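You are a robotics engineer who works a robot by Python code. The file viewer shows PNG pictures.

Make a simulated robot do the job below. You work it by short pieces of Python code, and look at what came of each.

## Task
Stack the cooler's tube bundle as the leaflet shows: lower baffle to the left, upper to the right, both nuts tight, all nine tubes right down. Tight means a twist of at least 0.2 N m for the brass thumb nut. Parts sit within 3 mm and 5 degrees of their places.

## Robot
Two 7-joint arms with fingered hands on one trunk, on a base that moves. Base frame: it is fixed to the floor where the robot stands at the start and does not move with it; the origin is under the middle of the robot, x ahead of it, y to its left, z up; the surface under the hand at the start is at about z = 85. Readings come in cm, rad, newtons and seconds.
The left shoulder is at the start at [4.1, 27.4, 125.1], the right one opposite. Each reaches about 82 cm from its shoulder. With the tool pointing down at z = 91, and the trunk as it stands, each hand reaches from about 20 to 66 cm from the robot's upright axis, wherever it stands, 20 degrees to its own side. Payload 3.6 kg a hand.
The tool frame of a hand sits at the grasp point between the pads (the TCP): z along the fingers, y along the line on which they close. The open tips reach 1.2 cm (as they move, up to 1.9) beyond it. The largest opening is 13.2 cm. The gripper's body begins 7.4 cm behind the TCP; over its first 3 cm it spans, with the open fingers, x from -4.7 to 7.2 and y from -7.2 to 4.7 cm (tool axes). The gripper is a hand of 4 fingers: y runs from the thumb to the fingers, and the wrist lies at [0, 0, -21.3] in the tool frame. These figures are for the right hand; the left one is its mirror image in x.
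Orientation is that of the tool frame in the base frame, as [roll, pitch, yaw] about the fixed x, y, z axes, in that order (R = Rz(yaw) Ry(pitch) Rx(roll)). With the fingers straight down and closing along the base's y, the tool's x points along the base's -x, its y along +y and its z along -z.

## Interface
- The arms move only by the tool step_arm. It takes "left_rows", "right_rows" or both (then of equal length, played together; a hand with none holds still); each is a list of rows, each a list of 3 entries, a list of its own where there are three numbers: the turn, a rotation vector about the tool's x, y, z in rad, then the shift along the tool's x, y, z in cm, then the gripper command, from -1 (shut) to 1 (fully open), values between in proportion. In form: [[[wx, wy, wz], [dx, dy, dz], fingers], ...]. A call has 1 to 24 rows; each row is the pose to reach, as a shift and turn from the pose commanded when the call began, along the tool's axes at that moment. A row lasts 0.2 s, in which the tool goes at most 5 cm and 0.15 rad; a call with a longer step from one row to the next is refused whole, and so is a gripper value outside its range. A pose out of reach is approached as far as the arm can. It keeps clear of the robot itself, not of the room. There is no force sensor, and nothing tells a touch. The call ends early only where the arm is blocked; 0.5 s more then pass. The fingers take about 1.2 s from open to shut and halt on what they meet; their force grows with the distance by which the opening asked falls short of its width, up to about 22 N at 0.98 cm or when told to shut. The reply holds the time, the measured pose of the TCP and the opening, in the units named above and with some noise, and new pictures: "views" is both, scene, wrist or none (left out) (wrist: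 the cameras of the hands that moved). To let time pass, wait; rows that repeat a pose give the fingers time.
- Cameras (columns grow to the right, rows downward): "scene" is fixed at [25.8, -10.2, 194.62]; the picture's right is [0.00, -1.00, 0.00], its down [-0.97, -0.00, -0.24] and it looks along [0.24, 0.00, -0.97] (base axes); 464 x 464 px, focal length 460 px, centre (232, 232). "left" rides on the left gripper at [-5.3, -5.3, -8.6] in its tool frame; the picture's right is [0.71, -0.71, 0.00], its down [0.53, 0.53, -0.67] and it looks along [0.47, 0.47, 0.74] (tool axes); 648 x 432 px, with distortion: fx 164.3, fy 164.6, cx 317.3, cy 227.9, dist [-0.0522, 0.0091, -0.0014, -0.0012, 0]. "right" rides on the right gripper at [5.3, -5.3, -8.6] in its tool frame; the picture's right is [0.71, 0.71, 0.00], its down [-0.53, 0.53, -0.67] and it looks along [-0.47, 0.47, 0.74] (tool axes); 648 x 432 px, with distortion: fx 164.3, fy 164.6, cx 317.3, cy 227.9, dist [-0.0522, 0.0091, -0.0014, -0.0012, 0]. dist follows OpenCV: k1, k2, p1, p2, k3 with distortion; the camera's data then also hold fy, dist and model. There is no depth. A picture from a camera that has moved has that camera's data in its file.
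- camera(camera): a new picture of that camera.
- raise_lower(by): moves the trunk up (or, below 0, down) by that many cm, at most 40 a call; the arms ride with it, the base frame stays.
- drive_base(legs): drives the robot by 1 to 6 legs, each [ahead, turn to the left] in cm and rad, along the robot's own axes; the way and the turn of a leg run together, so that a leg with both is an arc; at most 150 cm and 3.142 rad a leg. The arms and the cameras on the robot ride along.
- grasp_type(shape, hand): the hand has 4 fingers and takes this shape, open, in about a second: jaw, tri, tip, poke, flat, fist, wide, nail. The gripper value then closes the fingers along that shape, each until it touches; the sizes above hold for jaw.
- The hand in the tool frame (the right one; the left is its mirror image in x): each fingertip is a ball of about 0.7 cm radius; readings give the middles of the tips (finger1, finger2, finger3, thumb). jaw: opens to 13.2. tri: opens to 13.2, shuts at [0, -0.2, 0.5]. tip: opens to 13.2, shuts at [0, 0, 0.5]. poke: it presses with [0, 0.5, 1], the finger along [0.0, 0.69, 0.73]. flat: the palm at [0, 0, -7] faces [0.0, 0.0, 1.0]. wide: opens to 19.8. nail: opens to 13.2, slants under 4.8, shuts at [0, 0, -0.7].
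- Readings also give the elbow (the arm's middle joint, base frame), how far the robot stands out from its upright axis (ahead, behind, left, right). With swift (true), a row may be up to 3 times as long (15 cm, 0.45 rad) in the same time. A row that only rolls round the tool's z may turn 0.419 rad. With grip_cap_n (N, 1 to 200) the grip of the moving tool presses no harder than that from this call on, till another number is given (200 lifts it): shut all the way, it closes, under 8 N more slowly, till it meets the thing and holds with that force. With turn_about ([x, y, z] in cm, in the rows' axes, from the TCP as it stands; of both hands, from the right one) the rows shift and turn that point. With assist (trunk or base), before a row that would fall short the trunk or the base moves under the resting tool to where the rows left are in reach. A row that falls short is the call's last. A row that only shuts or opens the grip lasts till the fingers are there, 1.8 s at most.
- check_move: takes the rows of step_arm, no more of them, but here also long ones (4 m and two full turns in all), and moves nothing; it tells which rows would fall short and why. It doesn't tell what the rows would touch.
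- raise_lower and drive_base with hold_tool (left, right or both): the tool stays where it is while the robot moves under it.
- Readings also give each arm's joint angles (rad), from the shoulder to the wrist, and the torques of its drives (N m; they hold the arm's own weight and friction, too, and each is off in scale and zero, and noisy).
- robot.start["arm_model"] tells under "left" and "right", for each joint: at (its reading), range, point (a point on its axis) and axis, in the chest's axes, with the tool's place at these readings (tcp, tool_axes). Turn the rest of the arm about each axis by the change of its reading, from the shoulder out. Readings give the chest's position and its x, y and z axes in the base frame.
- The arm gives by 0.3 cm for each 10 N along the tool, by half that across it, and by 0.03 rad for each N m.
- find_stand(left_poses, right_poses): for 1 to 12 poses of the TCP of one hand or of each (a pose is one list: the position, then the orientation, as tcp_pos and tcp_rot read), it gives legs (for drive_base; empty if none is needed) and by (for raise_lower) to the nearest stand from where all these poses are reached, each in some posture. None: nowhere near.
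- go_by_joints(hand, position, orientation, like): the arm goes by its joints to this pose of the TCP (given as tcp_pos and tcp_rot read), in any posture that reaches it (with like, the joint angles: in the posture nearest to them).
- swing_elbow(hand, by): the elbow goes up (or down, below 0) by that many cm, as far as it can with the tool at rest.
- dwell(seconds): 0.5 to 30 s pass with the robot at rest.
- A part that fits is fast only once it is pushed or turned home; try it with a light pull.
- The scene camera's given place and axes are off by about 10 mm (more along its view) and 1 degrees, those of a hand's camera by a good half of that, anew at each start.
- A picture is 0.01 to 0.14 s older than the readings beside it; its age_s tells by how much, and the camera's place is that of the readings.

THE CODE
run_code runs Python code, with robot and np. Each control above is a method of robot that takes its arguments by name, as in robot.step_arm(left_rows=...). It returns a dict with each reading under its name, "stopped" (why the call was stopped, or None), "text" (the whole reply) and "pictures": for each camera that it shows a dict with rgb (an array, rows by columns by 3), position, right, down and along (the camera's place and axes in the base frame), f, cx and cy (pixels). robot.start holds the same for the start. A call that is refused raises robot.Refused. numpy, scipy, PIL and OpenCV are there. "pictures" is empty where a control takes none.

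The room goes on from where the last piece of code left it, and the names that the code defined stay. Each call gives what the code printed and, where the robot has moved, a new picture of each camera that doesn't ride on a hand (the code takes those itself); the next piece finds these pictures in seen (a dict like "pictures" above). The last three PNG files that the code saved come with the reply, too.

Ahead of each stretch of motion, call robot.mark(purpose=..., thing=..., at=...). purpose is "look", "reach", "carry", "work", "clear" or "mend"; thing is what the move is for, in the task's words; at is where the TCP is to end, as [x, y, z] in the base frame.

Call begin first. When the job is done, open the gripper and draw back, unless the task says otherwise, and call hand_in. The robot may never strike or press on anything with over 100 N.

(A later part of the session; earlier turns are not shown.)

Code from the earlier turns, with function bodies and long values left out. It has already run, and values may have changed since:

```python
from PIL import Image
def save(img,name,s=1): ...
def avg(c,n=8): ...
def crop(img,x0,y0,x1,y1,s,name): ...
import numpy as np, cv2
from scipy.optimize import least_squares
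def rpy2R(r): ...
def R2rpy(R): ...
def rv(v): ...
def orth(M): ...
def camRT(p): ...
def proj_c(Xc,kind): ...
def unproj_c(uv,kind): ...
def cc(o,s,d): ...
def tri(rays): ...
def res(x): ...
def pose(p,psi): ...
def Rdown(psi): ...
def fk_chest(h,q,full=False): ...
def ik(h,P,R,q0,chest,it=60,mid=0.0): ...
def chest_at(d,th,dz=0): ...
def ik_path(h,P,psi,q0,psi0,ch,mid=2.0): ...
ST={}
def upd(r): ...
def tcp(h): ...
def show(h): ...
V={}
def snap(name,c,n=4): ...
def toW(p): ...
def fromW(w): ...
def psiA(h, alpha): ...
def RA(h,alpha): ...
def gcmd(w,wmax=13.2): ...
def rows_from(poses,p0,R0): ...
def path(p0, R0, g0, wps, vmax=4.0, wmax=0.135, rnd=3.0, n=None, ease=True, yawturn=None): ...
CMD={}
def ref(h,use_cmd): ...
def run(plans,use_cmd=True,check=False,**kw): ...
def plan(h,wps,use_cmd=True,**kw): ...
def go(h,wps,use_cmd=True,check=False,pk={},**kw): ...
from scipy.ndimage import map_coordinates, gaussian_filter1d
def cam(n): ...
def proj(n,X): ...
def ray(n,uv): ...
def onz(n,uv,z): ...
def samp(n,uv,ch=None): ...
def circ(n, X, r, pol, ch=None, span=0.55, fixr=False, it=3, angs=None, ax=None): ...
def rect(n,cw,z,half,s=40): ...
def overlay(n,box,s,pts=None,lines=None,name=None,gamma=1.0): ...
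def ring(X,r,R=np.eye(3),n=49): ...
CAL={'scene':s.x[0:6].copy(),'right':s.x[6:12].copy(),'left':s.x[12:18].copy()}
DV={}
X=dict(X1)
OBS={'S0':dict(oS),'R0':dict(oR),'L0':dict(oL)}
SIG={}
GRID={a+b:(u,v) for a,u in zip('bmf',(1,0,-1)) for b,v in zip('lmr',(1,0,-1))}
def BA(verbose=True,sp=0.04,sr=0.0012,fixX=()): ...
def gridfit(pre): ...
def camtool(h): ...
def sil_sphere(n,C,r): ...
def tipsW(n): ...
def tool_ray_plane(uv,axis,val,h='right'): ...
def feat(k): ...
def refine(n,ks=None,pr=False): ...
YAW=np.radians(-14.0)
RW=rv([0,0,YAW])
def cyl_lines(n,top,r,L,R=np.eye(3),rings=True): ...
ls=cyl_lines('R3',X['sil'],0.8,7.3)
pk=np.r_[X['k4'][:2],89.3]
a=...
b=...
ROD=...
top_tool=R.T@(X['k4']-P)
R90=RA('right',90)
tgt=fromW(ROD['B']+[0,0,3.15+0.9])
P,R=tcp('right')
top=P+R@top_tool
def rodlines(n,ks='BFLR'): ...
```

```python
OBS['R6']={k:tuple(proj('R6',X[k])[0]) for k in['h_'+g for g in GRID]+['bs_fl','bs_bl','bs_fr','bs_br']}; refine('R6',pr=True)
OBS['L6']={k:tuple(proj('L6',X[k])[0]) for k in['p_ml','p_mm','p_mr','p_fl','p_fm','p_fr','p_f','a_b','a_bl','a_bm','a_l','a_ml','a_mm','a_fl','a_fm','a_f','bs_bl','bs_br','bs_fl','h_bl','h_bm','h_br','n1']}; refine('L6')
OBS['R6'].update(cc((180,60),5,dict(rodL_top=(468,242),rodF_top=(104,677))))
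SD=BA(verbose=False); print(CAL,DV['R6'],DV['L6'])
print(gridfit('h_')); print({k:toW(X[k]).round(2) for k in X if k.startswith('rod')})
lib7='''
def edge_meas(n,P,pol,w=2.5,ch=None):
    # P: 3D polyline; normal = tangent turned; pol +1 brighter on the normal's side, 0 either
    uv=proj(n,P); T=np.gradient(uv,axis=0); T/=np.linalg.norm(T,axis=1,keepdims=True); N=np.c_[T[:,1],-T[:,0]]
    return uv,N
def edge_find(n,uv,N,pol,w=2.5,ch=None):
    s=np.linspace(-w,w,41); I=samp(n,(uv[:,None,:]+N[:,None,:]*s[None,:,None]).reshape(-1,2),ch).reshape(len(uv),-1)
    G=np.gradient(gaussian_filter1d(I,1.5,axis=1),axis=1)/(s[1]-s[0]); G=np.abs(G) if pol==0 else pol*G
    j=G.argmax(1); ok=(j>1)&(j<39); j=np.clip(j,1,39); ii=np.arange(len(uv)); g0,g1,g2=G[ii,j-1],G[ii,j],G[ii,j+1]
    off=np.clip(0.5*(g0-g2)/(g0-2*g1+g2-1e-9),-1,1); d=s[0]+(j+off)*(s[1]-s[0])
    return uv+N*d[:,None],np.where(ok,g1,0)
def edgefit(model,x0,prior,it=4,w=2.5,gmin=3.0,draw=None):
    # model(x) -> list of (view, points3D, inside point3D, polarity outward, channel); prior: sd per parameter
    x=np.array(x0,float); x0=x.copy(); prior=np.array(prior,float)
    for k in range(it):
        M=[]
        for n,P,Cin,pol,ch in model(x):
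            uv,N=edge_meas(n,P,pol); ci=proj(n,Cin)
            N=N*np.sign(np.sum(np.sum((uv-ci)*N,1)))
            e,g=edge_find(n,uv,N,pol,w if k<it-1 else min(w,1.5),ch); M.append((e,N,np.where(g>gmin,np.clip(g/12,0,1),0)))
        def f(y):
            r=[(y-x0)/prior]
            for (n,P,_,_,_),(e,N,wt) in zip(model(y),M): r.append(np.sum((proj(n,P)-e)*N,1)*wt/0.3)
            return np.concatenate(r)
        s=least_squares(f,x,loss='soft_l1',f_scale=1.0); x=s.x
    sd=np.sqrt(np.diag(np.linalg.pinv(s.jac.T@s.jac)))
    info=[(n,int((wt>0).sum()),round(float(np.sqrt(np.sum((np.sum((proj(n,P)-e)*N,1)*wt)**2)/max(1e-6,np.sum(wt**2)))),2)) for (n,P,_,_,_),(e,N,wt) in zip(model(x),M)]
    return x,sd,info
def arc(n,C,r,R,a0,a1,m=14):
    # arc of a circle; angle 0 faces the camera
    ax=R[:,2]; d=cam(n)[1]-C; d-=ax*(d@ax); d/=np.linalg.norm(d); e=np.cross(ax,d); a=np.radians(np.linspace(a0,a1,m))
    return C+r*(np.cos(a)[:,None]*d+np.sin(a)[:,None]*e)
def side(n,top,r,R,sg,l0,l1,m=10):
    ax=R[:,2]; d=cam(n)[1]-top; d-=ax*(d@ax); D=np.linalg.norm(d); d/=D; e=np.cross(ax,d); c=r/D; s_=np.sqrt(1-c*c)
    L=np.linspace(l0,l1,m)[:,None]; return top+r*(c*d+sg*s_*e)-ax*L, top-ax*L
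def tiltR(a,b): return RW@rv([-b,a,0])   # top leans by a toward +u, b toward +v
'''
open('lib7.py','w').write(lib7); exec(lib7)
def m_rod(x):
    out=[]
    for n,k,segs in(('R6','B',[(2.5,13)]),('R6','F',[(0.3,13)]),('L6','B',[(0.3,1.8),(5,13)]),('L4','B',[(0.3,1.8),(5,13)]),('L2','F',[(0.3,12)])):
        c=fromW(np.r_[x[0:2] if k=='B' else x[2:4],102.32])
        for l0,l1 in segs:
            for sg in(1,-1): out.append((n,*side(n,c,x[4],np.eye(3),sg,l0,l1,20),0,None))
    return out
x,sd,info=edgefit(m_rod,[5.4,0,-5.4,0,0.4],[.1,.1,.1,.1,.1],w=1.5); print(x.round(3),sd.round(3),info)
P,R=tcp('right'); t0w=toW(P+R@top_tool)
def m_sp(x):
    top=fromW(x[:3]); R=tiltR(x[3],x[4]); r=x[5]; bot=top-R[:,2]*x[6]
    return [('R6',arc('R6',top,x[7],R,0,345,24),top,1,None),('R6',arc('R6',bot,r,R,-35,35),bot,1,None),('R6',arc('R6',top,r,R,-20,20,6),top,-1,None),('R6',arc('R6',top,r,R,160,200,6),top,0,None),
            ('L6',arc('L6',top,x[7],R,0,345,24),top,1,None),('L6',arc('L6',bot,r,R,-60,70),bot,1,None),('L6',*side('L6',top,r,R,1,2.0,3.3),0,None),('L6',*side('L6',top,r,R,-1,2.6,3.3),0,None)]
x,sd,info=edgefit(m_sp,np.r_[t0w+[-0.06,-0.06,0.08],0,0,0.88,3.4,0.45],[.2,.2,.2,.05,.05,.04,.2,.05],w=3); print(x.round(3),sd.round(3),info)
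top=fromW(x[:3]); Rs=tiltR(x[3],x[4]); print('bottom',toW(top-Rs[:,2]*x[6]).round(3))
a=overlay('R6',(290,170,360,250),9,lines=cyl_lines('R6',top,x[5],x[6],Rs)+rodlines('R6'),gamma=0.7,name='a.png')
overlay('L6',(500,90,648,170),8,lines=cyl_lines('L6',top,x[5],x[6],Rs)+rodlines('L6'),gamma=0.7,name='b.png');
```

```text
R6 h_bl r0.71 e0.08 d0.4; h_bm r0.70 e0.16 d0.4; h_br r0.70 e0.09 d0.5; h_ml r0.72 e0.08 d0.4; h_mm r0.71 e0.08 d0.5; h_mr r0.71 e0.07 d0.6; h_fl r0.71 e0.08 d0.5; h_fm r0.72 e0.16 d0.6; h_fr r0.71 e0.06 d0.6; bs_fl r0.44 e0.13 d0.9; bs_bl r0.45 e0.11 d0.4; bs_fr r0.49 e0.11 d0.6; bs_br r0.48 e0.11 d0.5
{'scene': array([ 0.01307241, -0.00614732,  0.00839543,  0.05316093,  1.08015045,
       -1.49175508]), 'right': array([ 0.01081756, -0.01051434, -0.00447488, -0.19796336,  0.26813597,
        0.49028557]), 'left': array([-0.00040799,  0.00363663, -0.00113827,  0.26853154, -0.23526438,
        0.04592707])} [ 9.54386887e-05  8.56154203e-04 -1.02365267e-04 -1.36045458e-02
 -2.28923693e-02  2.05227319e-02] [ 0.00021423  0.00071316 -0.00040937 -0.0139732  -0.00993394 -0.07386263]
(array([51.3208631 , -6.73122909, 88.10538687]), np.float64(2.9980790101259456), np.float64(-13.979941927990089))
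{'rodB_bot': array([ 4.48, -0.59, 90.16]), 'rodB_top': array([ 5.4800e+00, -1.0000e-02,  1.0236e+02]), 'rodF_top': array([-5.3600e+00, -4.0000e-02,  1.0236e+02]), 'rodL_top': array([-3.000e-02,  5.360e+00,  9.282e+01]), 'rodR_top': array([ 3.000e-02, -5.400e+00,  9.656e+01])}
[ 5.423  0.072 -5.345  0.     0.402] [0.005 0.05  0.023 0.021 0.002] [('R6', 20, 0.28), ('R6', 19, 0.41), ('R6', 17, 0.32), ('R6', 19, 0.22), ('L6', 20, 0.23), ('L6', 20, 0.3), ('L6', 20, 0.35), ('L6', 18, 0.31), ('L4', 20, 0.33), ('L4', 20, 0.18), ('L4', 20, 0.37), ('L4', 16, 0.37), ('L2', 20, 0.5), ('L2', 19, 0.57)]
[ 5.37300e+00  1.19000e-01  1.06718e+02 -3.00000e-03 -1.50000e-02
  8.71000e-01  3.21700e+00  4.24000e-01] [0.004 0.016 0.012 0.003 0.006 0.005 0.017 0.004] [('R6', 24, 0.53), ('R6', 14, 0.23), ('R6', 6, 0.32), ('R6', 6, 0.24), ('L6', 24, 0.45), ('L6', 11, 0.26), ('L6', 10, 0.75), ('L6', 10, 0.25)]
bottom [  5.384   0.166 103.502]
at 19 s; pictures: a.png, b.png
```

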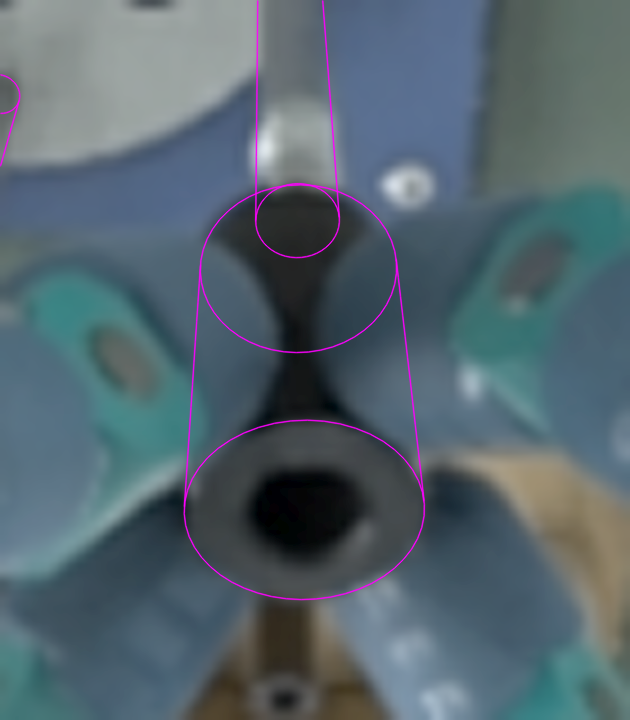

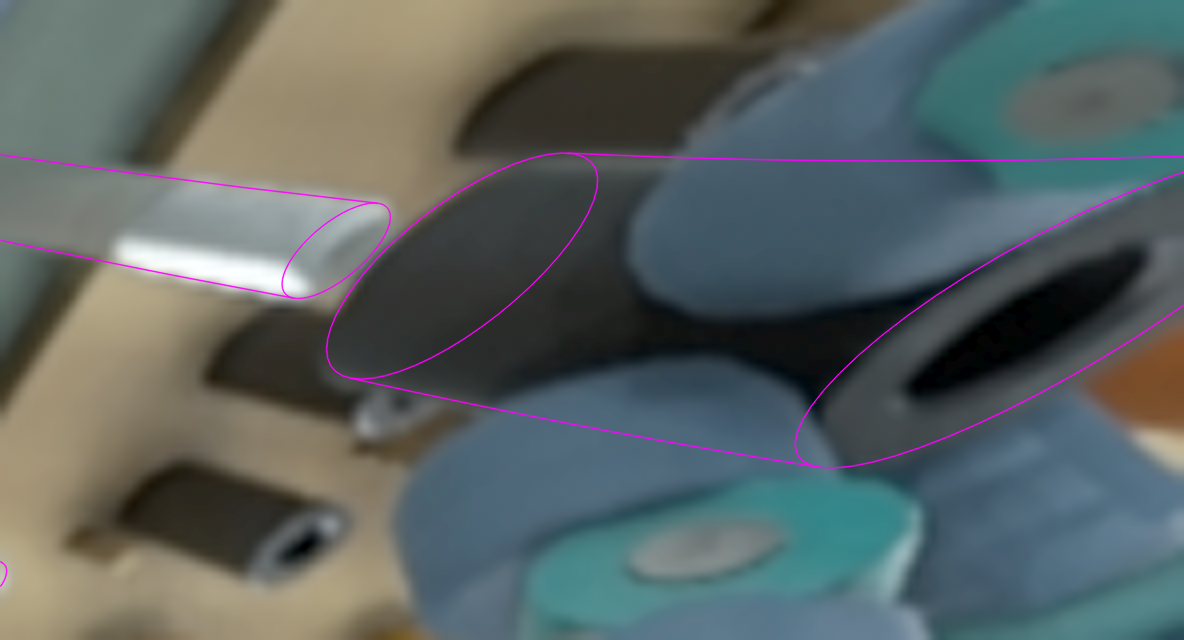

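```python
def m_own(n):
    def m(x):
        top=fromW(x[:3]); R=tiltR(x[3],x[4]); r=x[5]; bot=top-R[:,2]*x[6]
        return [(n,arc(n,top,x[7],R,0,345,24),top,1,None),(n,arc(n,bot,r,R,-35,35),bot,1,None),(n,arc(n,top,r,R,-20,20,6),top,-1,None),(n,arc(n,top,r,R,160,200,6),top,0,None)]
    return m
np.set_printoptions(suppress=True,linewidth=160)
for n in('R3','R4','R5'):
    x,sd,info=edgefit(m_own(n),np.r_[toW(X['k4']),0,0,0.88,3.4,0.43],[.2,.2,.01,.05,.001,.04,.3,.05],w=2); print(n,x.round(3),[i[1:] for i in info])
def m_stand(k,ns):
    def m(x):
        top=fromW(x[:3]); R=np.eye(3); r=x[3]; bot=top-R[:,2]*x[4]; out=[]
        for n in ns: out+=[(n,arc(n,bot,r,R,-70,70),bot,1,None),(n,*side(n,top,r,R,1,0.3,3),1,None),(n,*side(n,top,r,R,-1,0.3,3),1,None),(n,arc(n,top,0.43,R,0,345,24),top,1,None)]
        return out
    return m
for k,ns in(('k4',['R2','R3','L4']),('k1',['R2','L4']),('k2',['R2','L4']),('k3',['R2','L4'])):
    x,sd,info=edgefit(m_stand(k,ns),np.r_[toW(X[k]),0.88,3.4],[.2,.2,.2,.05,.3],w=2); print(k,x.round(3),toW(X[k]).round(3))
for L in(3.3,3.4):
    x,sd,info=edgefit(m_own('R6'),np.r_[5.37,0.07,106.65,0,0,0.88,L,0.43],[.2,.2,.01,.05,.05,.04,.001,.05],w=2); print('R6',x.round(3),'bottom',toW(fromW(x[:3])-tiltR(x[3],x[4])[:,2]*x[6]).round(3))
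```

```text
R3 [ -5.712 -18.562  89.676  -0.006   0.      0.877   3.284   0.426] [(24, 0.31), (14, 0.09), (6, 0.38), (6, 0.25)]
R4 [ -5.762 -18.512  89.676   0.003   0.      0.874   3.258   0.427] [(24, 0.2), (14, 0.1), (6, 0.47), (6, 1.04)]
R5 [ -5.806 -18.568  89.676   0.014   0.      0.854   3.319   0.436] [(24, 0.45), (14, 0.11), (6, 0.34), (5, 0.52)]
k4 [ -5.705 -18.503  89.779   0.84    3.359] [ -5.736 -18.541  89.676]
k1 [  5.744 -21.008  89.655   0.813   3.32 ] [  5.711 -21.041  89.677]
k2 [  1.606 -19.661  89.66    0.858   3.312] [  1.567 -19.685  89.676]
k3 [ -1.492 -20.13   89.76    0.849   3.355] [ -1.528 -20.181  89.68 ]
R6 [  5.384   0.067 106.65    0.015  -0.004   0.864   3.3     0.44 ] bottom [  5.333   0.08  103.351]
R6 [  5.384   0.066 106.65    0.015   0.01    0.854   3.4     0.438] bottom [  5.334   0.031 103.251]
at 19 s; pictures: none, as the robot has not moved
```

```python
pc,Rc_=CMD['right']; d=RW@np.array([0.06,-0.09,0])
pl=[(pc+d+[0,0,-z],Rc_,-1) for z in(0.3,0.6,1.0,1.4,1.9,2.5)]
run({'right':pl}); print(ST['right_fingertips'],ST['right_joint torques'])
snap('R7','right',3); snap('L7','left',3)
a=overlay('R6',(280,150,370,250),7,gamma=0.7); b=overlay('R7',(280,150,370,250),7,gamma=0.7)
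Image.fromarray(np.hstack([a,b])).save('a.png')
overlay('L7',(470,70,648,190),6,lines=rodlines('L7'),gamma=0.7,name='b.png');
```

```text
right tcp [ 56.52  -8.   103.76] work [  5.38   0.03 103.76] psi -148.8 zaxis [ 0.002   0.0005 -1.    ] w 1.12 q [1.588, 0.382, -1.278, 1.379, -1.541, 1.569, -0.976] t 20.7 stopped None
   meas-cmd [-0.083  0.122 -0.11 ] [ 0.001  -0.0018  0.0029]
[[1.32, 0.02, 0.42], [0.03, 1.33, 0.46], [-1.22, -0.01, 0.48], [-0.11, -1.07, 0.47]] [13.51, 4.61, 5.23, -0.11, -0.14, -0.17, 0.05]
at 21 s; pictures: scene, a.png, b.png
```

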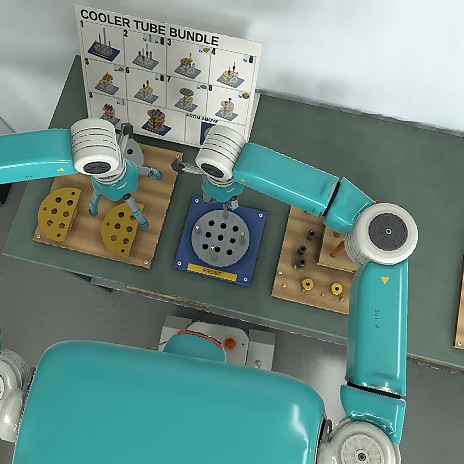

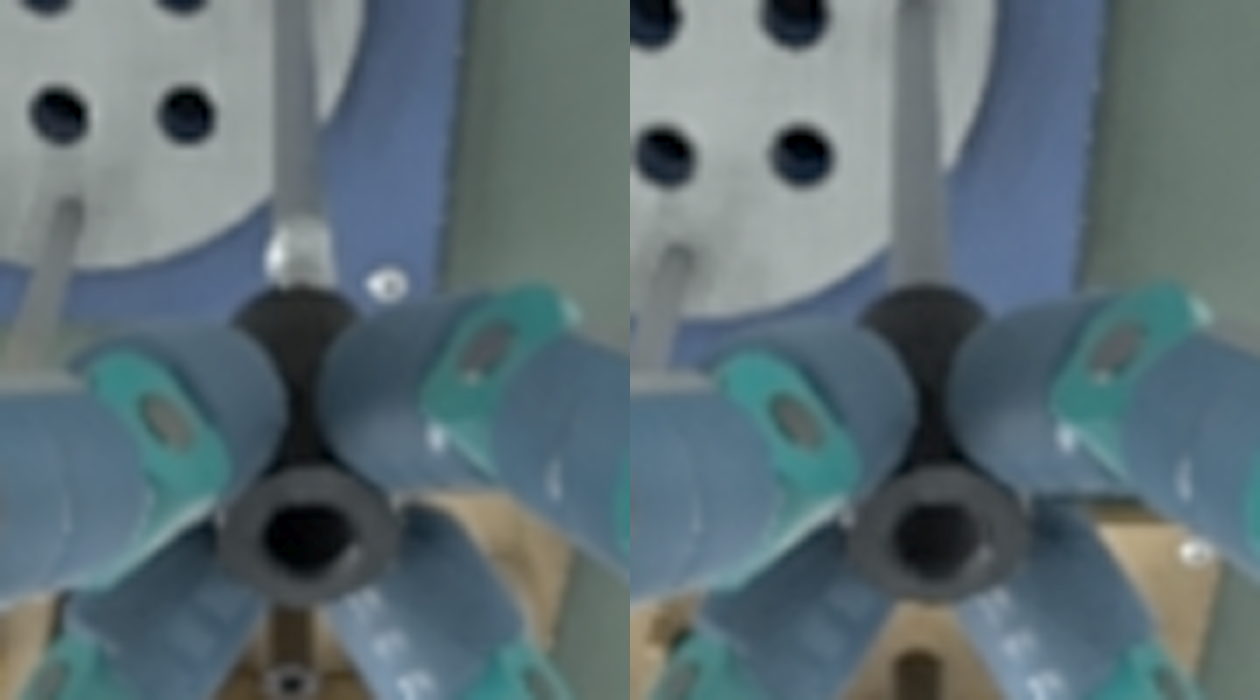

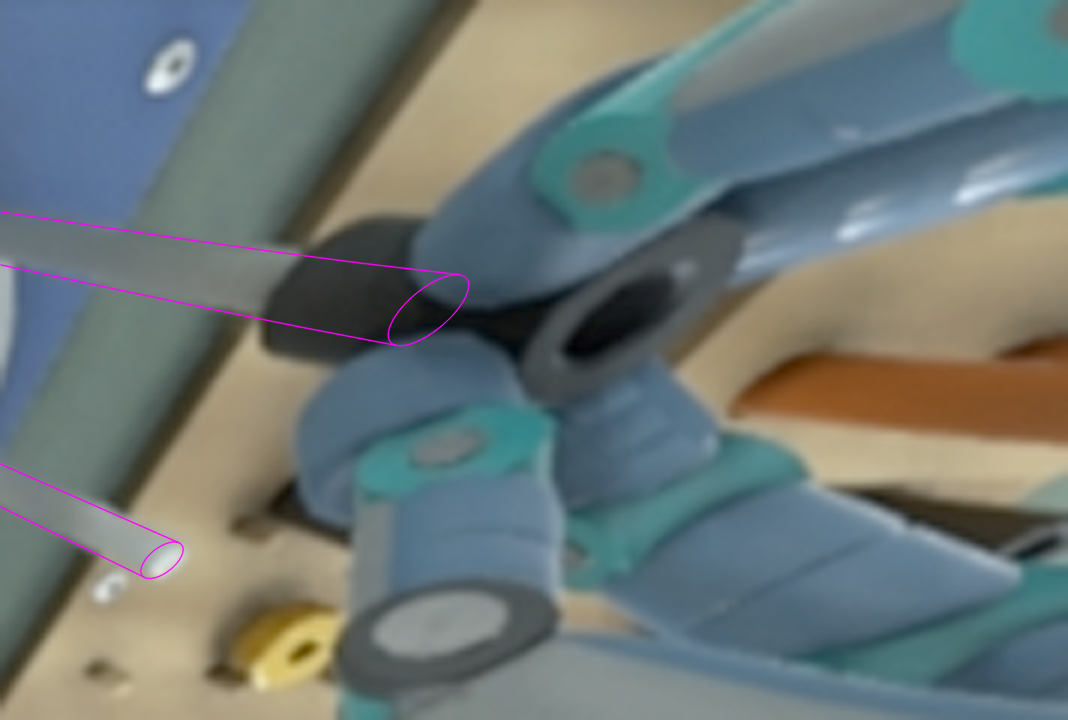

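```python
CW=np.array([51.32,-6.73,0])
for k in 'BF': ROD[k][2]=102.36
pc,Rc_=CMD['right']; p96=np.r_[pc[:2],96.0]
go('right',[(p96,Rc_,-1)],pk=dict(vmax=2.0))
robot.mark(purpose='clear',thing='black spacer on the back rod',at=np.r_[pc[:2],105.5].round(1).tolist())
G3=gcmd(3.4)
run({'right':[(p96,Rc_,G3)]}); print(ST['right_fingertips'])
snap('R8','right',3)
overlay('R8',(160,60,480,330),4,lines=rodlines('R8'),gamma=0.8,name='a.png');
```

```text
right tcp [56.44 -8.08 95.99] work [ 5.29 -0.07 95.99] psi -148.8 zaxis [ 0.002   0.0005 -1.    ] w 1.1 q [1.477, 0.335, -1.363, 1.353, -1.639, 1.456, -0.983] t 22.3 stopped None
   meas-cmd [-0.141  0.025 -0.01 ] [ 0.001  -0.0018  0.0029]
right tcp [56.56 -8.01 96.12] work [ 5.39  0.03 96.12] psi -148.8 zaxis [ 0.002   0.0005 -1.    ] w 3.34 q [1.478, 0.335, -1.363, 1.347, -1.639, 1.456, -0.986] t 23.5 stopped None
   meas-cmd [-0.042  0.122  0.12 ] [ 0.001  -0.0018  0.0029]
[[2.4, 0.01, 0.54], [-0.05, 2.3, 0.46], [-2.43, 0.04, 0.49], [-0.02, -2.37, 0.49]]
at 23 s; pictures: scene, a.png
```

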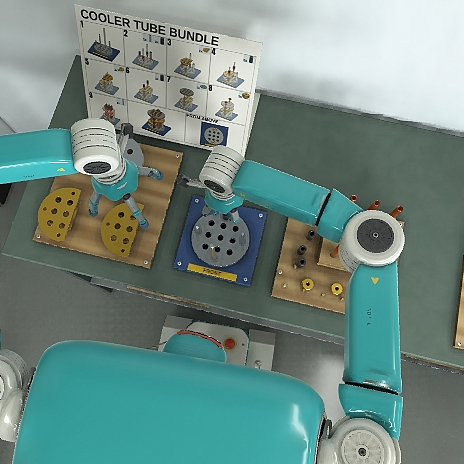

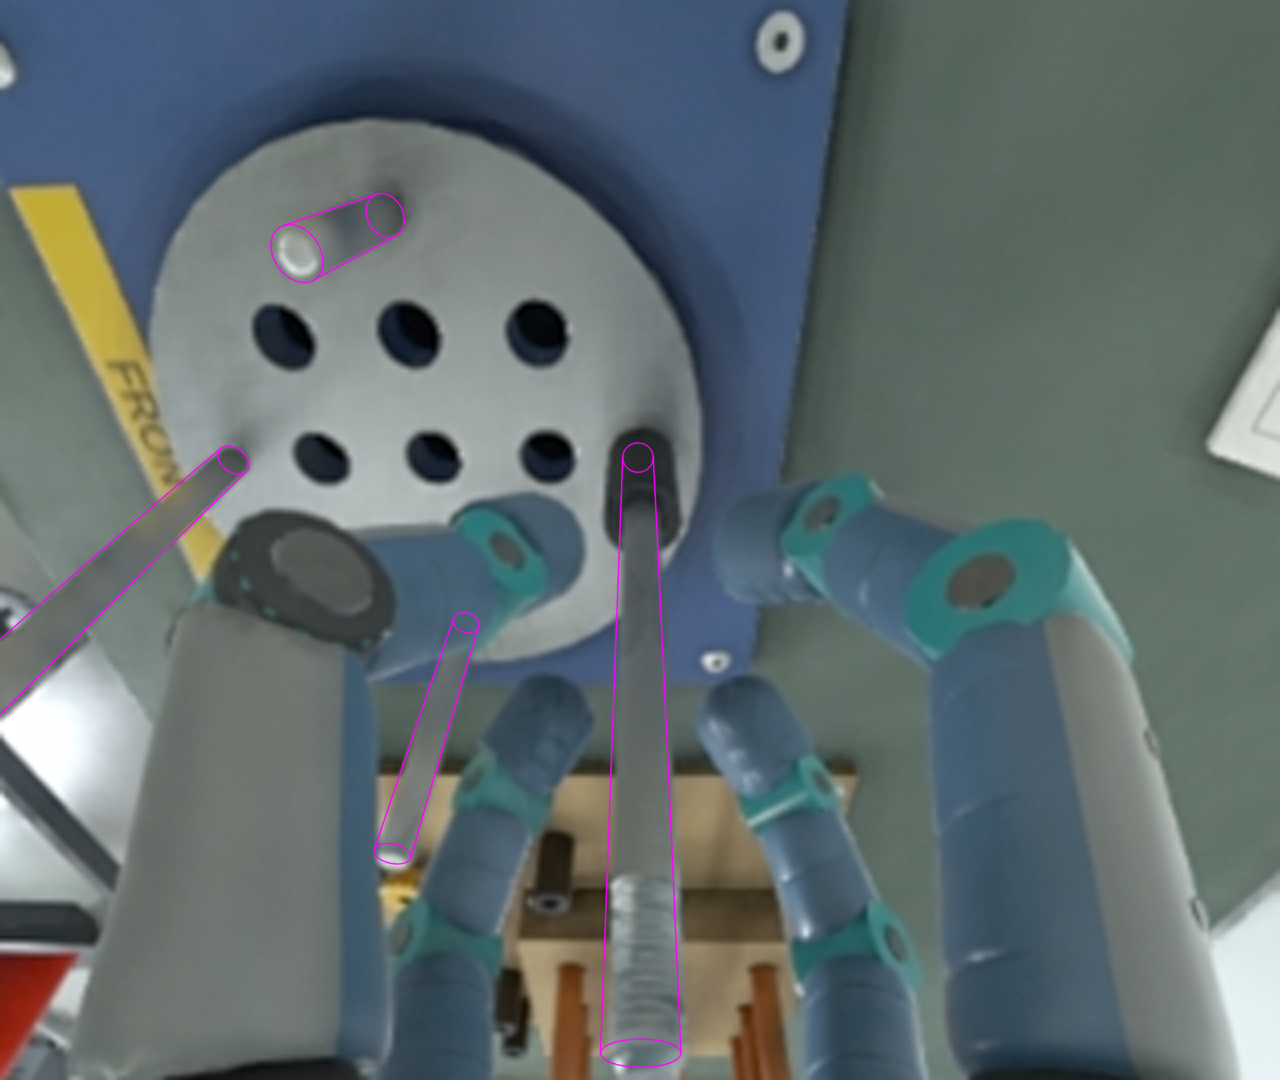

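```python
for n in('L3','L3b','L4','L5','L6','L7'): print(n,V[n]['position'],V[n]['along'],V[n]['tcp'][0])
def seen_add(n,ks,pr=False):
    OBS.setdefault(n,{}).update({k:tuple(proj(n,X[k])[0]) for k in ks}); refine(n,ks,pr=pr)
    for k in ks:
        if (n,k) not in SIG: del OBS[n][k]
seen_add('R8',['h_fl','h_ml','h_bl','h_fm','h_mm','h_bm','bs_bl','bs_br'])
def grasp_spacer(k,alpha,via,ztcp=None,G=None):
    R=RA('right',alpha); pk=np.r_[X[k][:2],ztcp or X[k][2]-0.38]; G=G or G3
    robot.mark(purpose='reach',thing='silver spacer' if k=='sil' else 'black spacer',at=pk.round(1).tolist())
    go('right',via+[(pk+[0,0,5.0],R,G),(pk+[0,0,1.5],R,G,1.3),(pk,R,G,1.3)])
    print(ST['right_fingertips'])
    return pk,R
pc,Rc_=CMD['right']
pk,Rk=grasp_spacer('k3',99,[(np.r_[pc[:2],106.0],Rc_,G3),(fromW([1.5,-11,105.5]),RA('right',96),G3)])
snap('R9','right',3)
overlay('R9',(220,120,420,300),5,lines=cyl_lines('R9',X['k3'],0.87,3.3),gamma=0.7,name='a.png');
```

```text
L3 [ 62.67   9.6  117.13] [-0.6487  0.1619 -0.7436] [ 55.31  11.38 108.52]
L3b [ 62.68   9.59 117.16] [-0.649   0.1614 -0.7434] [ 55.32  11.38 108.56]
L4 [ 62.69   9.59 117.16] [-0.649   0.1613 -0.7435] [ 55.32  11.38 108.56]
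L5 [ 62.7    9.59 117.15] [-0.6491  0.1614 -0.7433] [ 55.33  11.37 108.55]
L6 [ 62.7    9.57 117.34] [-0.6491  0.1608 -0.7435] [ 55.4   11.31 108.61]
L7 [ 62.7    9.58 117.3 ] [-0.649   0.1605 -0.7436] [ 55.4   11.31 108.57]
right tcp [ 45.09 -25.81  89.31] work [ -1.43 -20.02  89.31] psi -139.7 zaxis [ 0.0047  0.0006 -1.    ] w 3.38 q [1.164, 0.923, -1.421, 2.023, -1.857, 1.333, -1.077] t 26.6 stopped None
   meas-cmd [0.123 0.167 0.01 ] [ 0.0017 -0.0044  0.0049]
[[2.4, 0.01, 0.54], [0.0, 2.38, 0.49], [-2.43, 0.04, 0.49], [-0.02, -2.37, 0.49]]
at 27 s; pictures: scene, a.png
```

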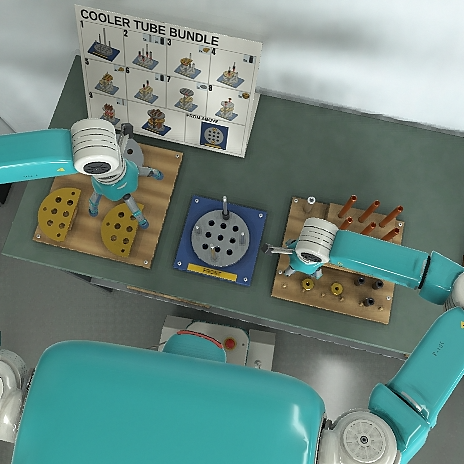

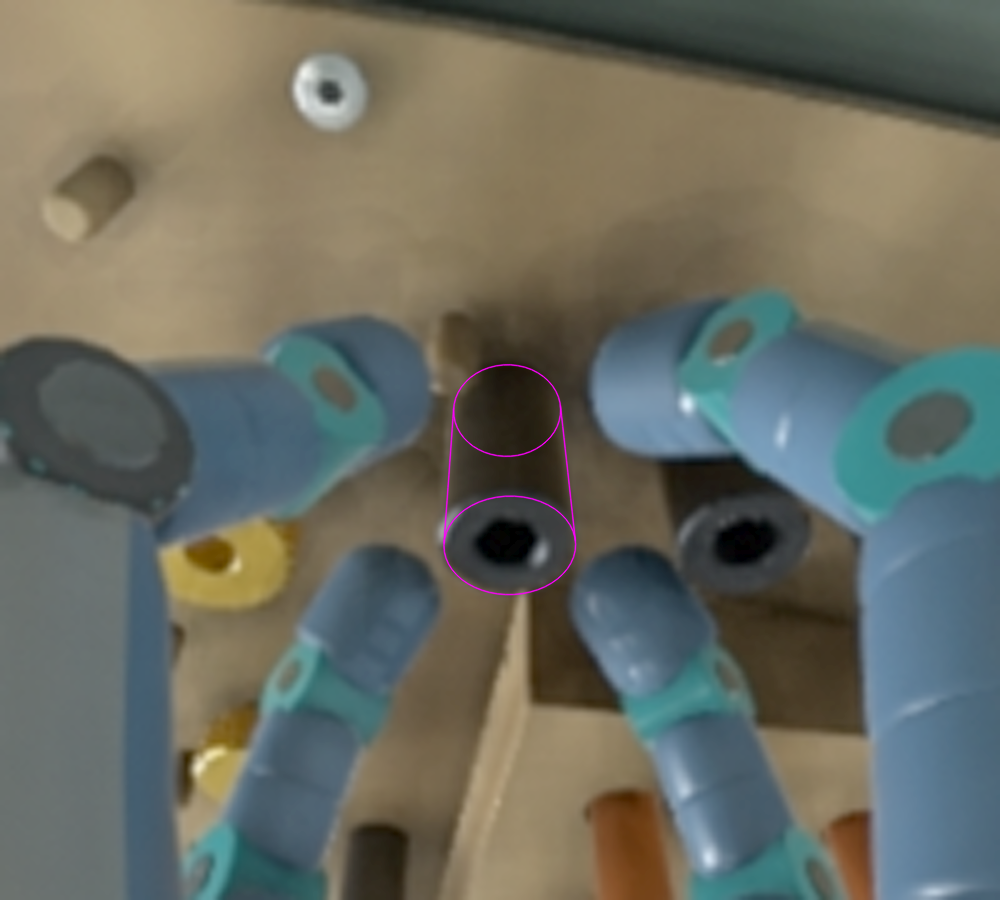

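```python
def register(n,ks,sp=0.08,sr=0.0012,pr=True):
    DV[n]=np.zeros(6)
    for it in range(2):
        OBS[n]={}
        for k in list(SIG):
            if k[0]==n: del SIG[k]
        seen_add(n,ks)
        kk=list(OBS[n]); 
        if not kk: print('no features');return
        P=np.array([X[k] for k in kk]); uv=np.array([OBS[n][k] for k in kk]); sg=np.array([SIG[(n,k)] for k in kk])
        def f(d):
            DV[n]=d; return np.r_[d[:3]/sr,d[3:]/sp,((proj(n,P)-uv)/sg[:,None]).ravel()]
        s=least_squares(f,DV[n],loss='soft_l1',f_scale=1.5,x_scale=[sr]*3+[sp]*3); DV[n]=s.x
    e=np.linalg.norm(proj(n,P)-uv,axis=1)
    if pr: print(n,'reg',len(kk),'med %.2f max %.2f'%(np.median(e),e.max()),DV[n].round(3))
def toolpose(n):
    R,t=cam(n); Rc,tc=camtool(V[n]['kind']); Rt=R@Rc.T; return t-Rt@tc,Rt
def visible(n,ks,occ=[],hand=True):
    # drops points hidden by own fingers (rough capsules) or by the given cylinders
    R,t=cam(n); out=[]; caps=list(occ)
    if hand:
        P,Rt=toolpose(n)
        for tp in V[n]['tips']:
            rho=np.hypot(*tp[:2]); e=np.r_[tp[:2]/rho,0]; z=np.array([0,0,1.]); f=np.clip((rho-1.3)/6,0,1.6)
            J=[e*(rho+.3)+z*tp[2],e*(3.0+3.8*f)+z*(-1.0-.7*f),e*(4.7+1.3*f)+z*(-3.6-.6*f),e*3.4+z*-8]
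            J=[P+Rt@j for j in J]; caps+=[(J[i],J[i+1],1.15) for i in range(3)]
    for k in ks:
        uv=proj(n,X[k])[0]; d=X[k]-t; L=np.linalg.norm(d); d/=L
        if d@R[:,2]<0.35 or not(8<uv[0]<640 and 8<uv[1]<424): continue
        ok=True; r0=(feat(k) or {'r':0.5})['r']+0.15
        for a,b,r in caps:
            Q=np.linspace(a,b,25)-t; s=Q@d; dist=np.linalg.norm(Q-s[:,None]*d,axis=1)
            if np.any((s>0)&(s<L-0.3)&(dist<r+r0*s/L)): ok=False;break
        if ok: out.append(k)
    return out
STACK={'B':91.5,'F':88.1,'L':88.1,'R':88.1}
def rod_occ(): return [(fromW([*ROD[k][:2],88.1]),fromW(ROD[k]),0.4) for k in ROD]+[(fromW([*ROD[k][:2],88.1]),fromW([*ROD[k][:2],STACK[k]]),0.9) for k in ROD if STACK[k]>88.2]
BASEF=['h_'+g for g in GRID]+['bs_fl','bs_bl','bs_fr','bs_br']
cnt=[9]
def nxt(h):
    cnt[0]+=1; return h[0].upper()+str(cnt[0])
def held_fit(n,ztool,L,rod,feats=BASEF,occ=[],draw=True):
    register(n,visible(n,feats,rod_occ()+occ))
    P,Rt=toolpose(n); t0=toW(P+Rt@np.array([0,0,ztool]))
    c,r,_,_=circ(n,fromW(t0),0.43,1,span=0.9); t0=toW(c)
    x,sd,info=edgefit(m_own(n),np.r_[t0,0,0,0.87,L,0.43],[.2,.2,.005,.03,.03,.02,.02,.05],w=2.5)
    top=fromW(x[:3]); Rs=tiltR(x[3],x[4]); bot=toW(top-Rs[:,2]*x[6])
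    print('tool',toW(P).round(2),'top',x[:3].round(3),'tilt',x[3:5].round(3),'r',x[5].round(3),'bottom',bot.round(3),[i[1:] for i in info])
    if draw: overlay(n,(200,80,440,290),5,lines=cyl_lines(n,top,x[5],x[6],Rs)+rodlines(n),gamma=0.7,name='a.png')
    return bot,x[3:5],x[:3]
def close_and_carry(k,pk,Rk,rod,alpha,via,L=3.3,gap=0.9):
    n=[m for m in V if m[0]=='R'][-1]
    P,Rt=toolpose(n); ztool=(Rt.T@(X[k]-P))[2]
    run({'right':[(*CMD['right'],-1.0)]},grip_cap_n=7)
    R=RA('right',alpha); tgt=fromW(ROD[rod]+[0,0,L+ztool+gap])
    robot.mark(purpose='carry',thing=('silver' if k=='sil' else 'black')+' spacer onto the %s rod'%dict(B='back',F='front',L='left',R='right')[rod],at=fromW([*ROD[rod][:2],max(ROD[rod][2]-6.3,STACK[rod]+L+ztool+.2)]).round(1).tolist())
    go('right',[(pk+[0,0,4],Rk,-1,2.0)]+via+[(tgt+[0,0,2.0],R,-1),(tgt,R,-1,1.3)],use_cmd=False)
    n=nxt('right'); snap(n,'right',5)
    return n,ztool
register('R9',['rs_fl','k2','k3'])
n,zt=close_and_carry('k3',pk,Rk,'F',90,[(fromW([-3,-15,103]),RA('right',95),-1)])
print(zt); bot,tilt,top=held_fit(n,zt,3.28,'F')
```

```text
R9 reg 3 med 0.46 max 0.55 [ 0.    -0.001 -0.001  0.036 -0.045  0.041]
right tcp [ 45.14 -25.89  89.3 ] work [ -1.36 -20.09  89.3 ] psi -139.7 zaxis [ 0.0032 -0.0007 -1.    ] w 1.33 q [1.164, 0.923, -1.421, 2.025, -1.857, 1.332, -1.077] t 27.9 stopped None
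   meas-cmd [0.191 0.102 0.   ] [ 0.0001 -0.0033  0.0049]
right tcp [ 46.04  -5.22 106.26] work [ -5.49   0.19 106.26] psi -149.1 zaxis [-0.004  -0.0031 -1.    ] w 1.29 q [1.642, 0.428, -1.251, 1.782, -1.471, 1.583, -0.597] t 30.7 stopped None
   meas-cmd [-0.088  0.188  0.025] [-0.004   0.0031 -0.0021]
-0.32539772866307204
R10 reg 11 med 0.08 max 0.11 [-0.     0.    -0.     0.003 -0.03  -0.019]
tool [ -5.52   0.12 106.32] top [ -5.393  -0.06  106.649] tilt [ 0.004 -0.038] r 0.885 bottom [ -5.407   0.064 103.37 ] [(24, 0.38), (14, 0.14), (6, 0.25), (5, 0.19)]
at 31 s; pictures: scene, a.png
```

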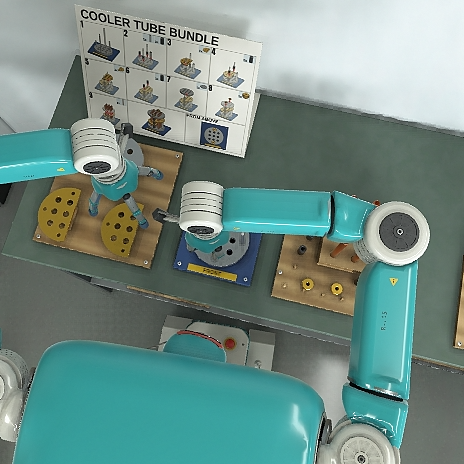

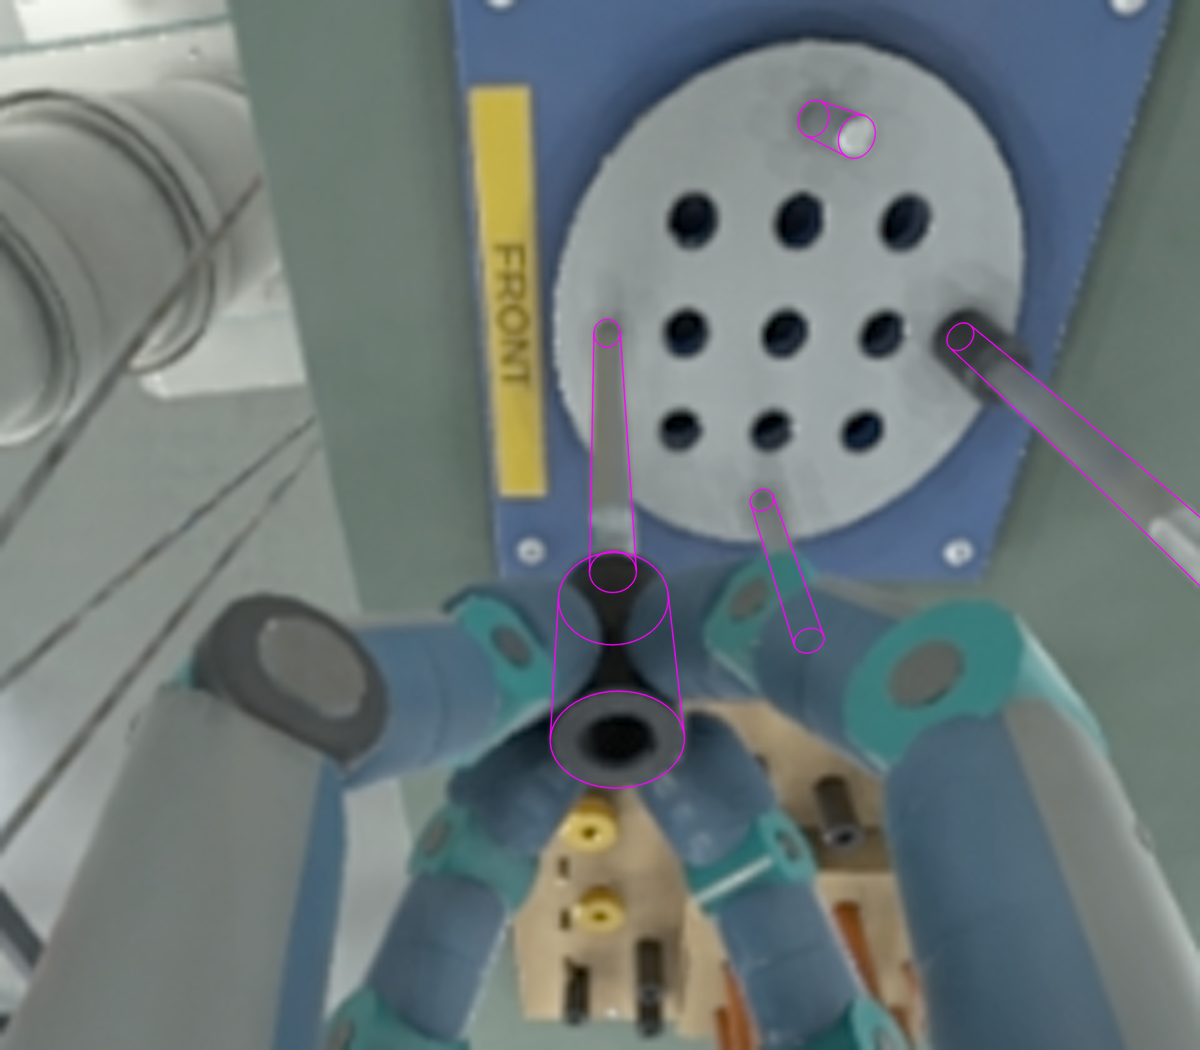

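```python
def bore_px(n,X3):
    c,r,rms,con=circ(n,X3,0.43,1,span=0.9); return proj(n,c)[0]
def insert_spacer(n,rod,bot,tilt,zt,L=3.28,Lreal=3.4,kt=0.5,zmin=None):
    pc,Rc_=CMD['right']; P,Rt=toolpose(n)
    d=RW@np.r_[ROD[rod][:2]-bot[:2],0]; b=fromW(bot)
    Rr=RW@rv([kt*tilt[1],-kt*tilt[0],0])@RW.T
    p1=pc+d+(Rr-np.eye(3))@(P-b); R1=Rr@Rc_
    gap=bot[2]-ROD[rod][2]
    zend=max(ROD[rod][2]-6.3,STACK[rod]+Lreal+zt+0.1) if zmin is None else zmin
    tot=pc[2]-zend
    zs=[z for z in(0.3,gap-0.3,gap+0.1,gap+0.5,gap+1.0,gap+1.6)]
    run({'right':[(p1+[0,0,-z],R1,-1) for z in zs]})
    m=nxt('right'); snap(m,'right',2)
    box=(slice(195,245),slice(305,340)); A=V[n]['rgb'][box].astype(np.float32).mean(2); B=V[m]['rgb'][185:255,295:350].astype(np.float32).mean(2)
    cc_=cv2.matchTemplate(B,A,cv2.TM_CCOEFF_NORMED); j=np.unravel_index(cc_.argmax(),cc_.shape); sh=np.array(j)-10
    print('slip px',sh,'corr %.2f'%cc_.max())
    if np.abs(sh).max()>2 or ST['stopped']:
        a=overlay(n,(280,150,370,250),7,gamma=0.7); b=overlay(m,(280,150,370,250),7,gamma=0.7); Image.fromarray(np.hstack([a,b])).save('b.png'); return False
    pe=np.r_[p1[:2],zend]
    go('right',[(pe,R1,-1)],pk=dict(vmax=2.0,rnd=2))
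    robot.mark(purpose='clear',thing='spacer on its rod',at=np.r_[pe[:2],ROD[rod][2]+3.6].round(1).tolist())
    run({'right':[(pe,R1,G3)]}); STACK[rod]+=Lreal
    m=nxt('right'); snap(m,'right',3)
    overlay(m,(160,60,480,330),4,gamma=0.8,name='b.png')
    return True
ROD['F'][0]=-5.39
ok=insert_spacer(n,'F',bot,tilt,zt); print(ok)
```

```text
right tcp [ 45.99  -5.59 103.69] work [ -5.45  -0.18 103.69] psi -149.1 zaxis [-0.0032 -0.0201 -0.9998] w 1.29 q [1.609, 0.41, -1.297, 1.784, -1.518, 1.559, -0.59] t 32.3 stopped None
   meas-cmd [-0.058 -0.175  0.067] [-0.0013  0.0003 -0.002 ]
slip px [0 0] corr 0.86
right tcp [45.95 -5.43 96.1 ] work [-5.52 -0.04 96.1 ] psi -149.1 zaxis [-0.0032 -0.0201 -0.9998] w 1.29 q [1.497, 0.363, -1.412, 1.759, -1.658, 1.461, -0.592] t 33.7 stopped None
   meas-cmd [-0.135 -0.029  0.04 ] [-0.0013  0.0003 -0.002 ]
right tcp [46.03 -5.48 96.24] work [-5.44 -0.07 96.24] psi -149.1 zaxis [-0.004  -0.0206 -0.9998] w 3.32 q [1.497, 0.363, -1.412, 1.759, -1.658, 1.461, -0.59] t 34.9 stopped None
   meas-cmd [-0.046 -0.058  0.18 ] [-0.002  0.001 -0.001]
True
at 35 s; pictures: scene, b.png
```

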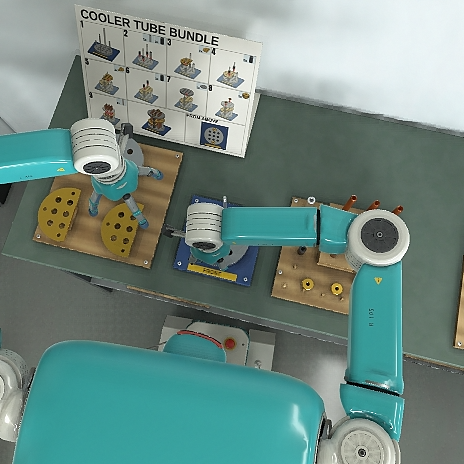

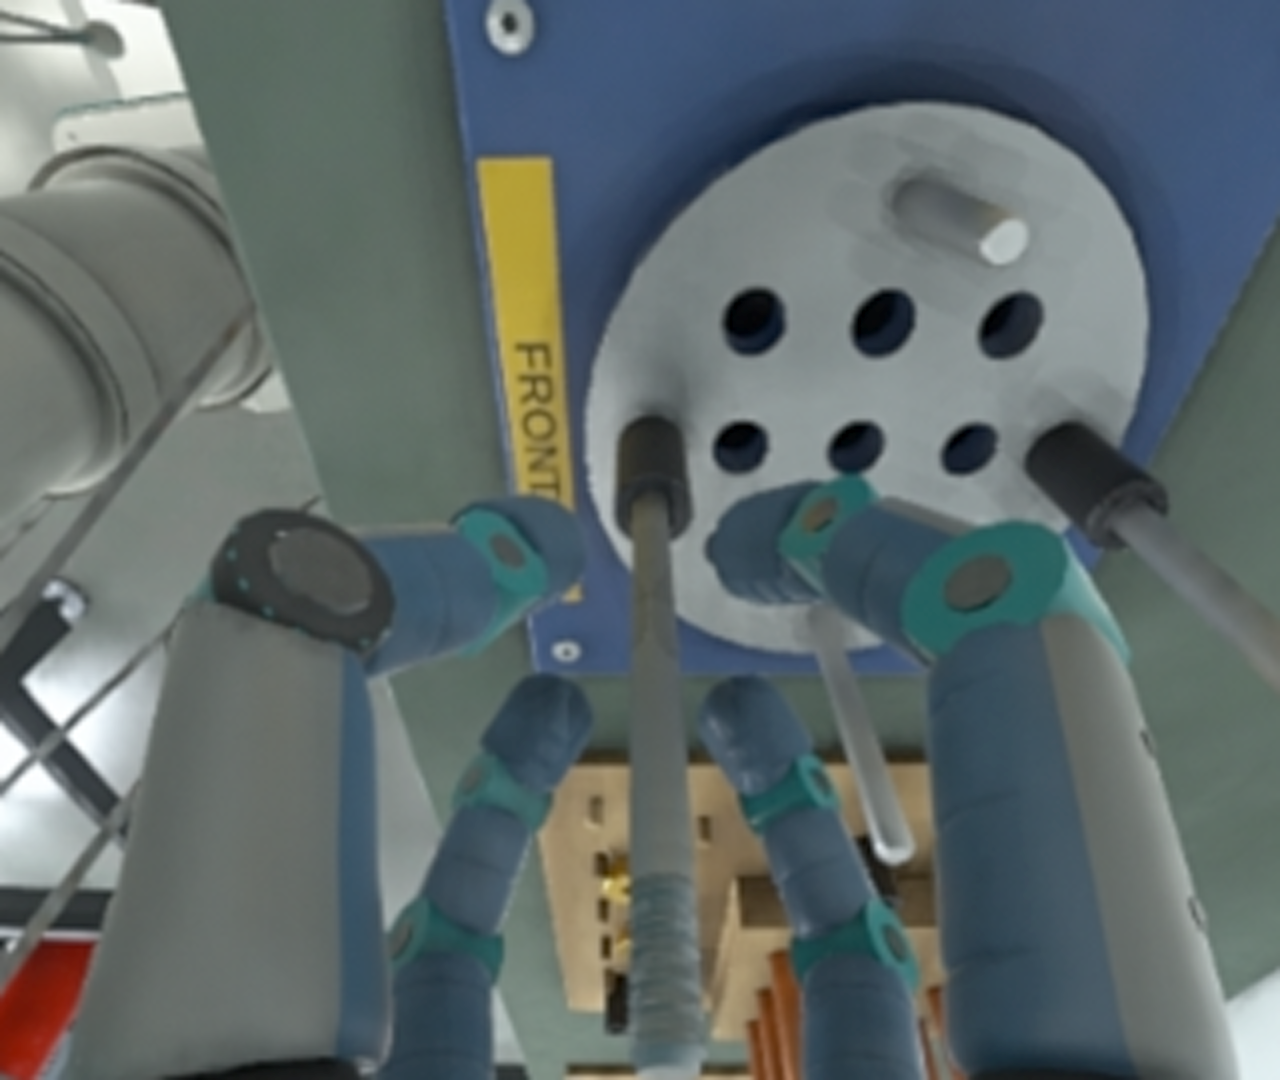

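```python
pc,Rc_=CMD['right']
pk,Rk=grasp_spacer('k2',80,[(np.r_[pc[:2],106.0],RA('right',90),G3),(fromW([-1,-11,105.5]),RA('right',85),G3)])
n0=nxt('right'); snap(n0,'right',3); register(n0,visible(n0,['rs_fl','rs_bl','k2','k1','n1','n2']))
print(toW(toolpose(n0)[0])-toW(X['k2']))
n,zt=close_and_carry('k2',pk,Rk,'L',20,[(fromW([1,-15,104]),RA('right',70),-1),(fromW([0.5,-6,107]),RA('right',45),-1),(fromW([0,5.4,107]),RA('right',20),-1)])
print(zt); bot,tilt,top=held_fit(n,zt,3.28,'L')
```

```text
right tcp [ 47.98 -26.17  89.35] work [  1.46 -19.67  89.35] psi -159.1 zaxis [-0.0003  0.0037 -1.    ] w 3.31 q [1.19, 0.892, -1.401, 1.909, -1.808, 1.335, -0.827] t 38.0 stopped None
   meas-cmd [-0.08   0.021  0.054] [ 0.0035  0.0012 -0.0015]
[[2.44, -0.03, 0.56], [-0.02, 2.43, 0.49], [-2.51, -0.02, 0.6], [0.04, -2.29, 0.49]]
R13 reg 3 med 0.51 max 0.68 [-0.    -0.    -0.    -0.023  0.113 -0.082]
[-0.14373772  0.08642465 -0.23075687]
right tcp [ 47.99 -26.2   89.33] work [  1.48 -19.7   89.33] psi -159.1 zaxis [ 0.0004  0.0018 -1.    ] w 1.48 q [1.189, 0.894, -1.401, 1.911, -1.81, 1.335, -0.827] t 39.3 stopped None
   meas-cmd [-0.063 -0.006  0.034] [ 0.0019  0.0001 -0.0015]
right tcp [52.67 -1.45 96.71] work [ 0.03  5.45 96.71] psi 141.0 zaxis [ 0.0004  0.0005 -1.    ] w 1.52 q [1.545, 0.201, -1.398, 1.368, -1.609, 1.438, 0.407] t 43.2 stopped None
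   meas-cmd [ 0.033  0.05  -0.119] [ 0.0005 -0.0003 -0.0003]
-0.23069457370408808
R14 reg 5 med 0.11 max 0.19 [-0.     0.    -0.001 -0.001 -0.132  0.011]
tool [-0.    5.52 96.77] top [ 0.087  5.395 96.996] tilt [ 0.013 -0.007] r 0.882 bottom [ 0.043  5.417 93.718] [(24, 0.35), (14, 0.08), (6, 0.32), (6, 0.31)]
at 43 s; pictures: scene, a.png
```

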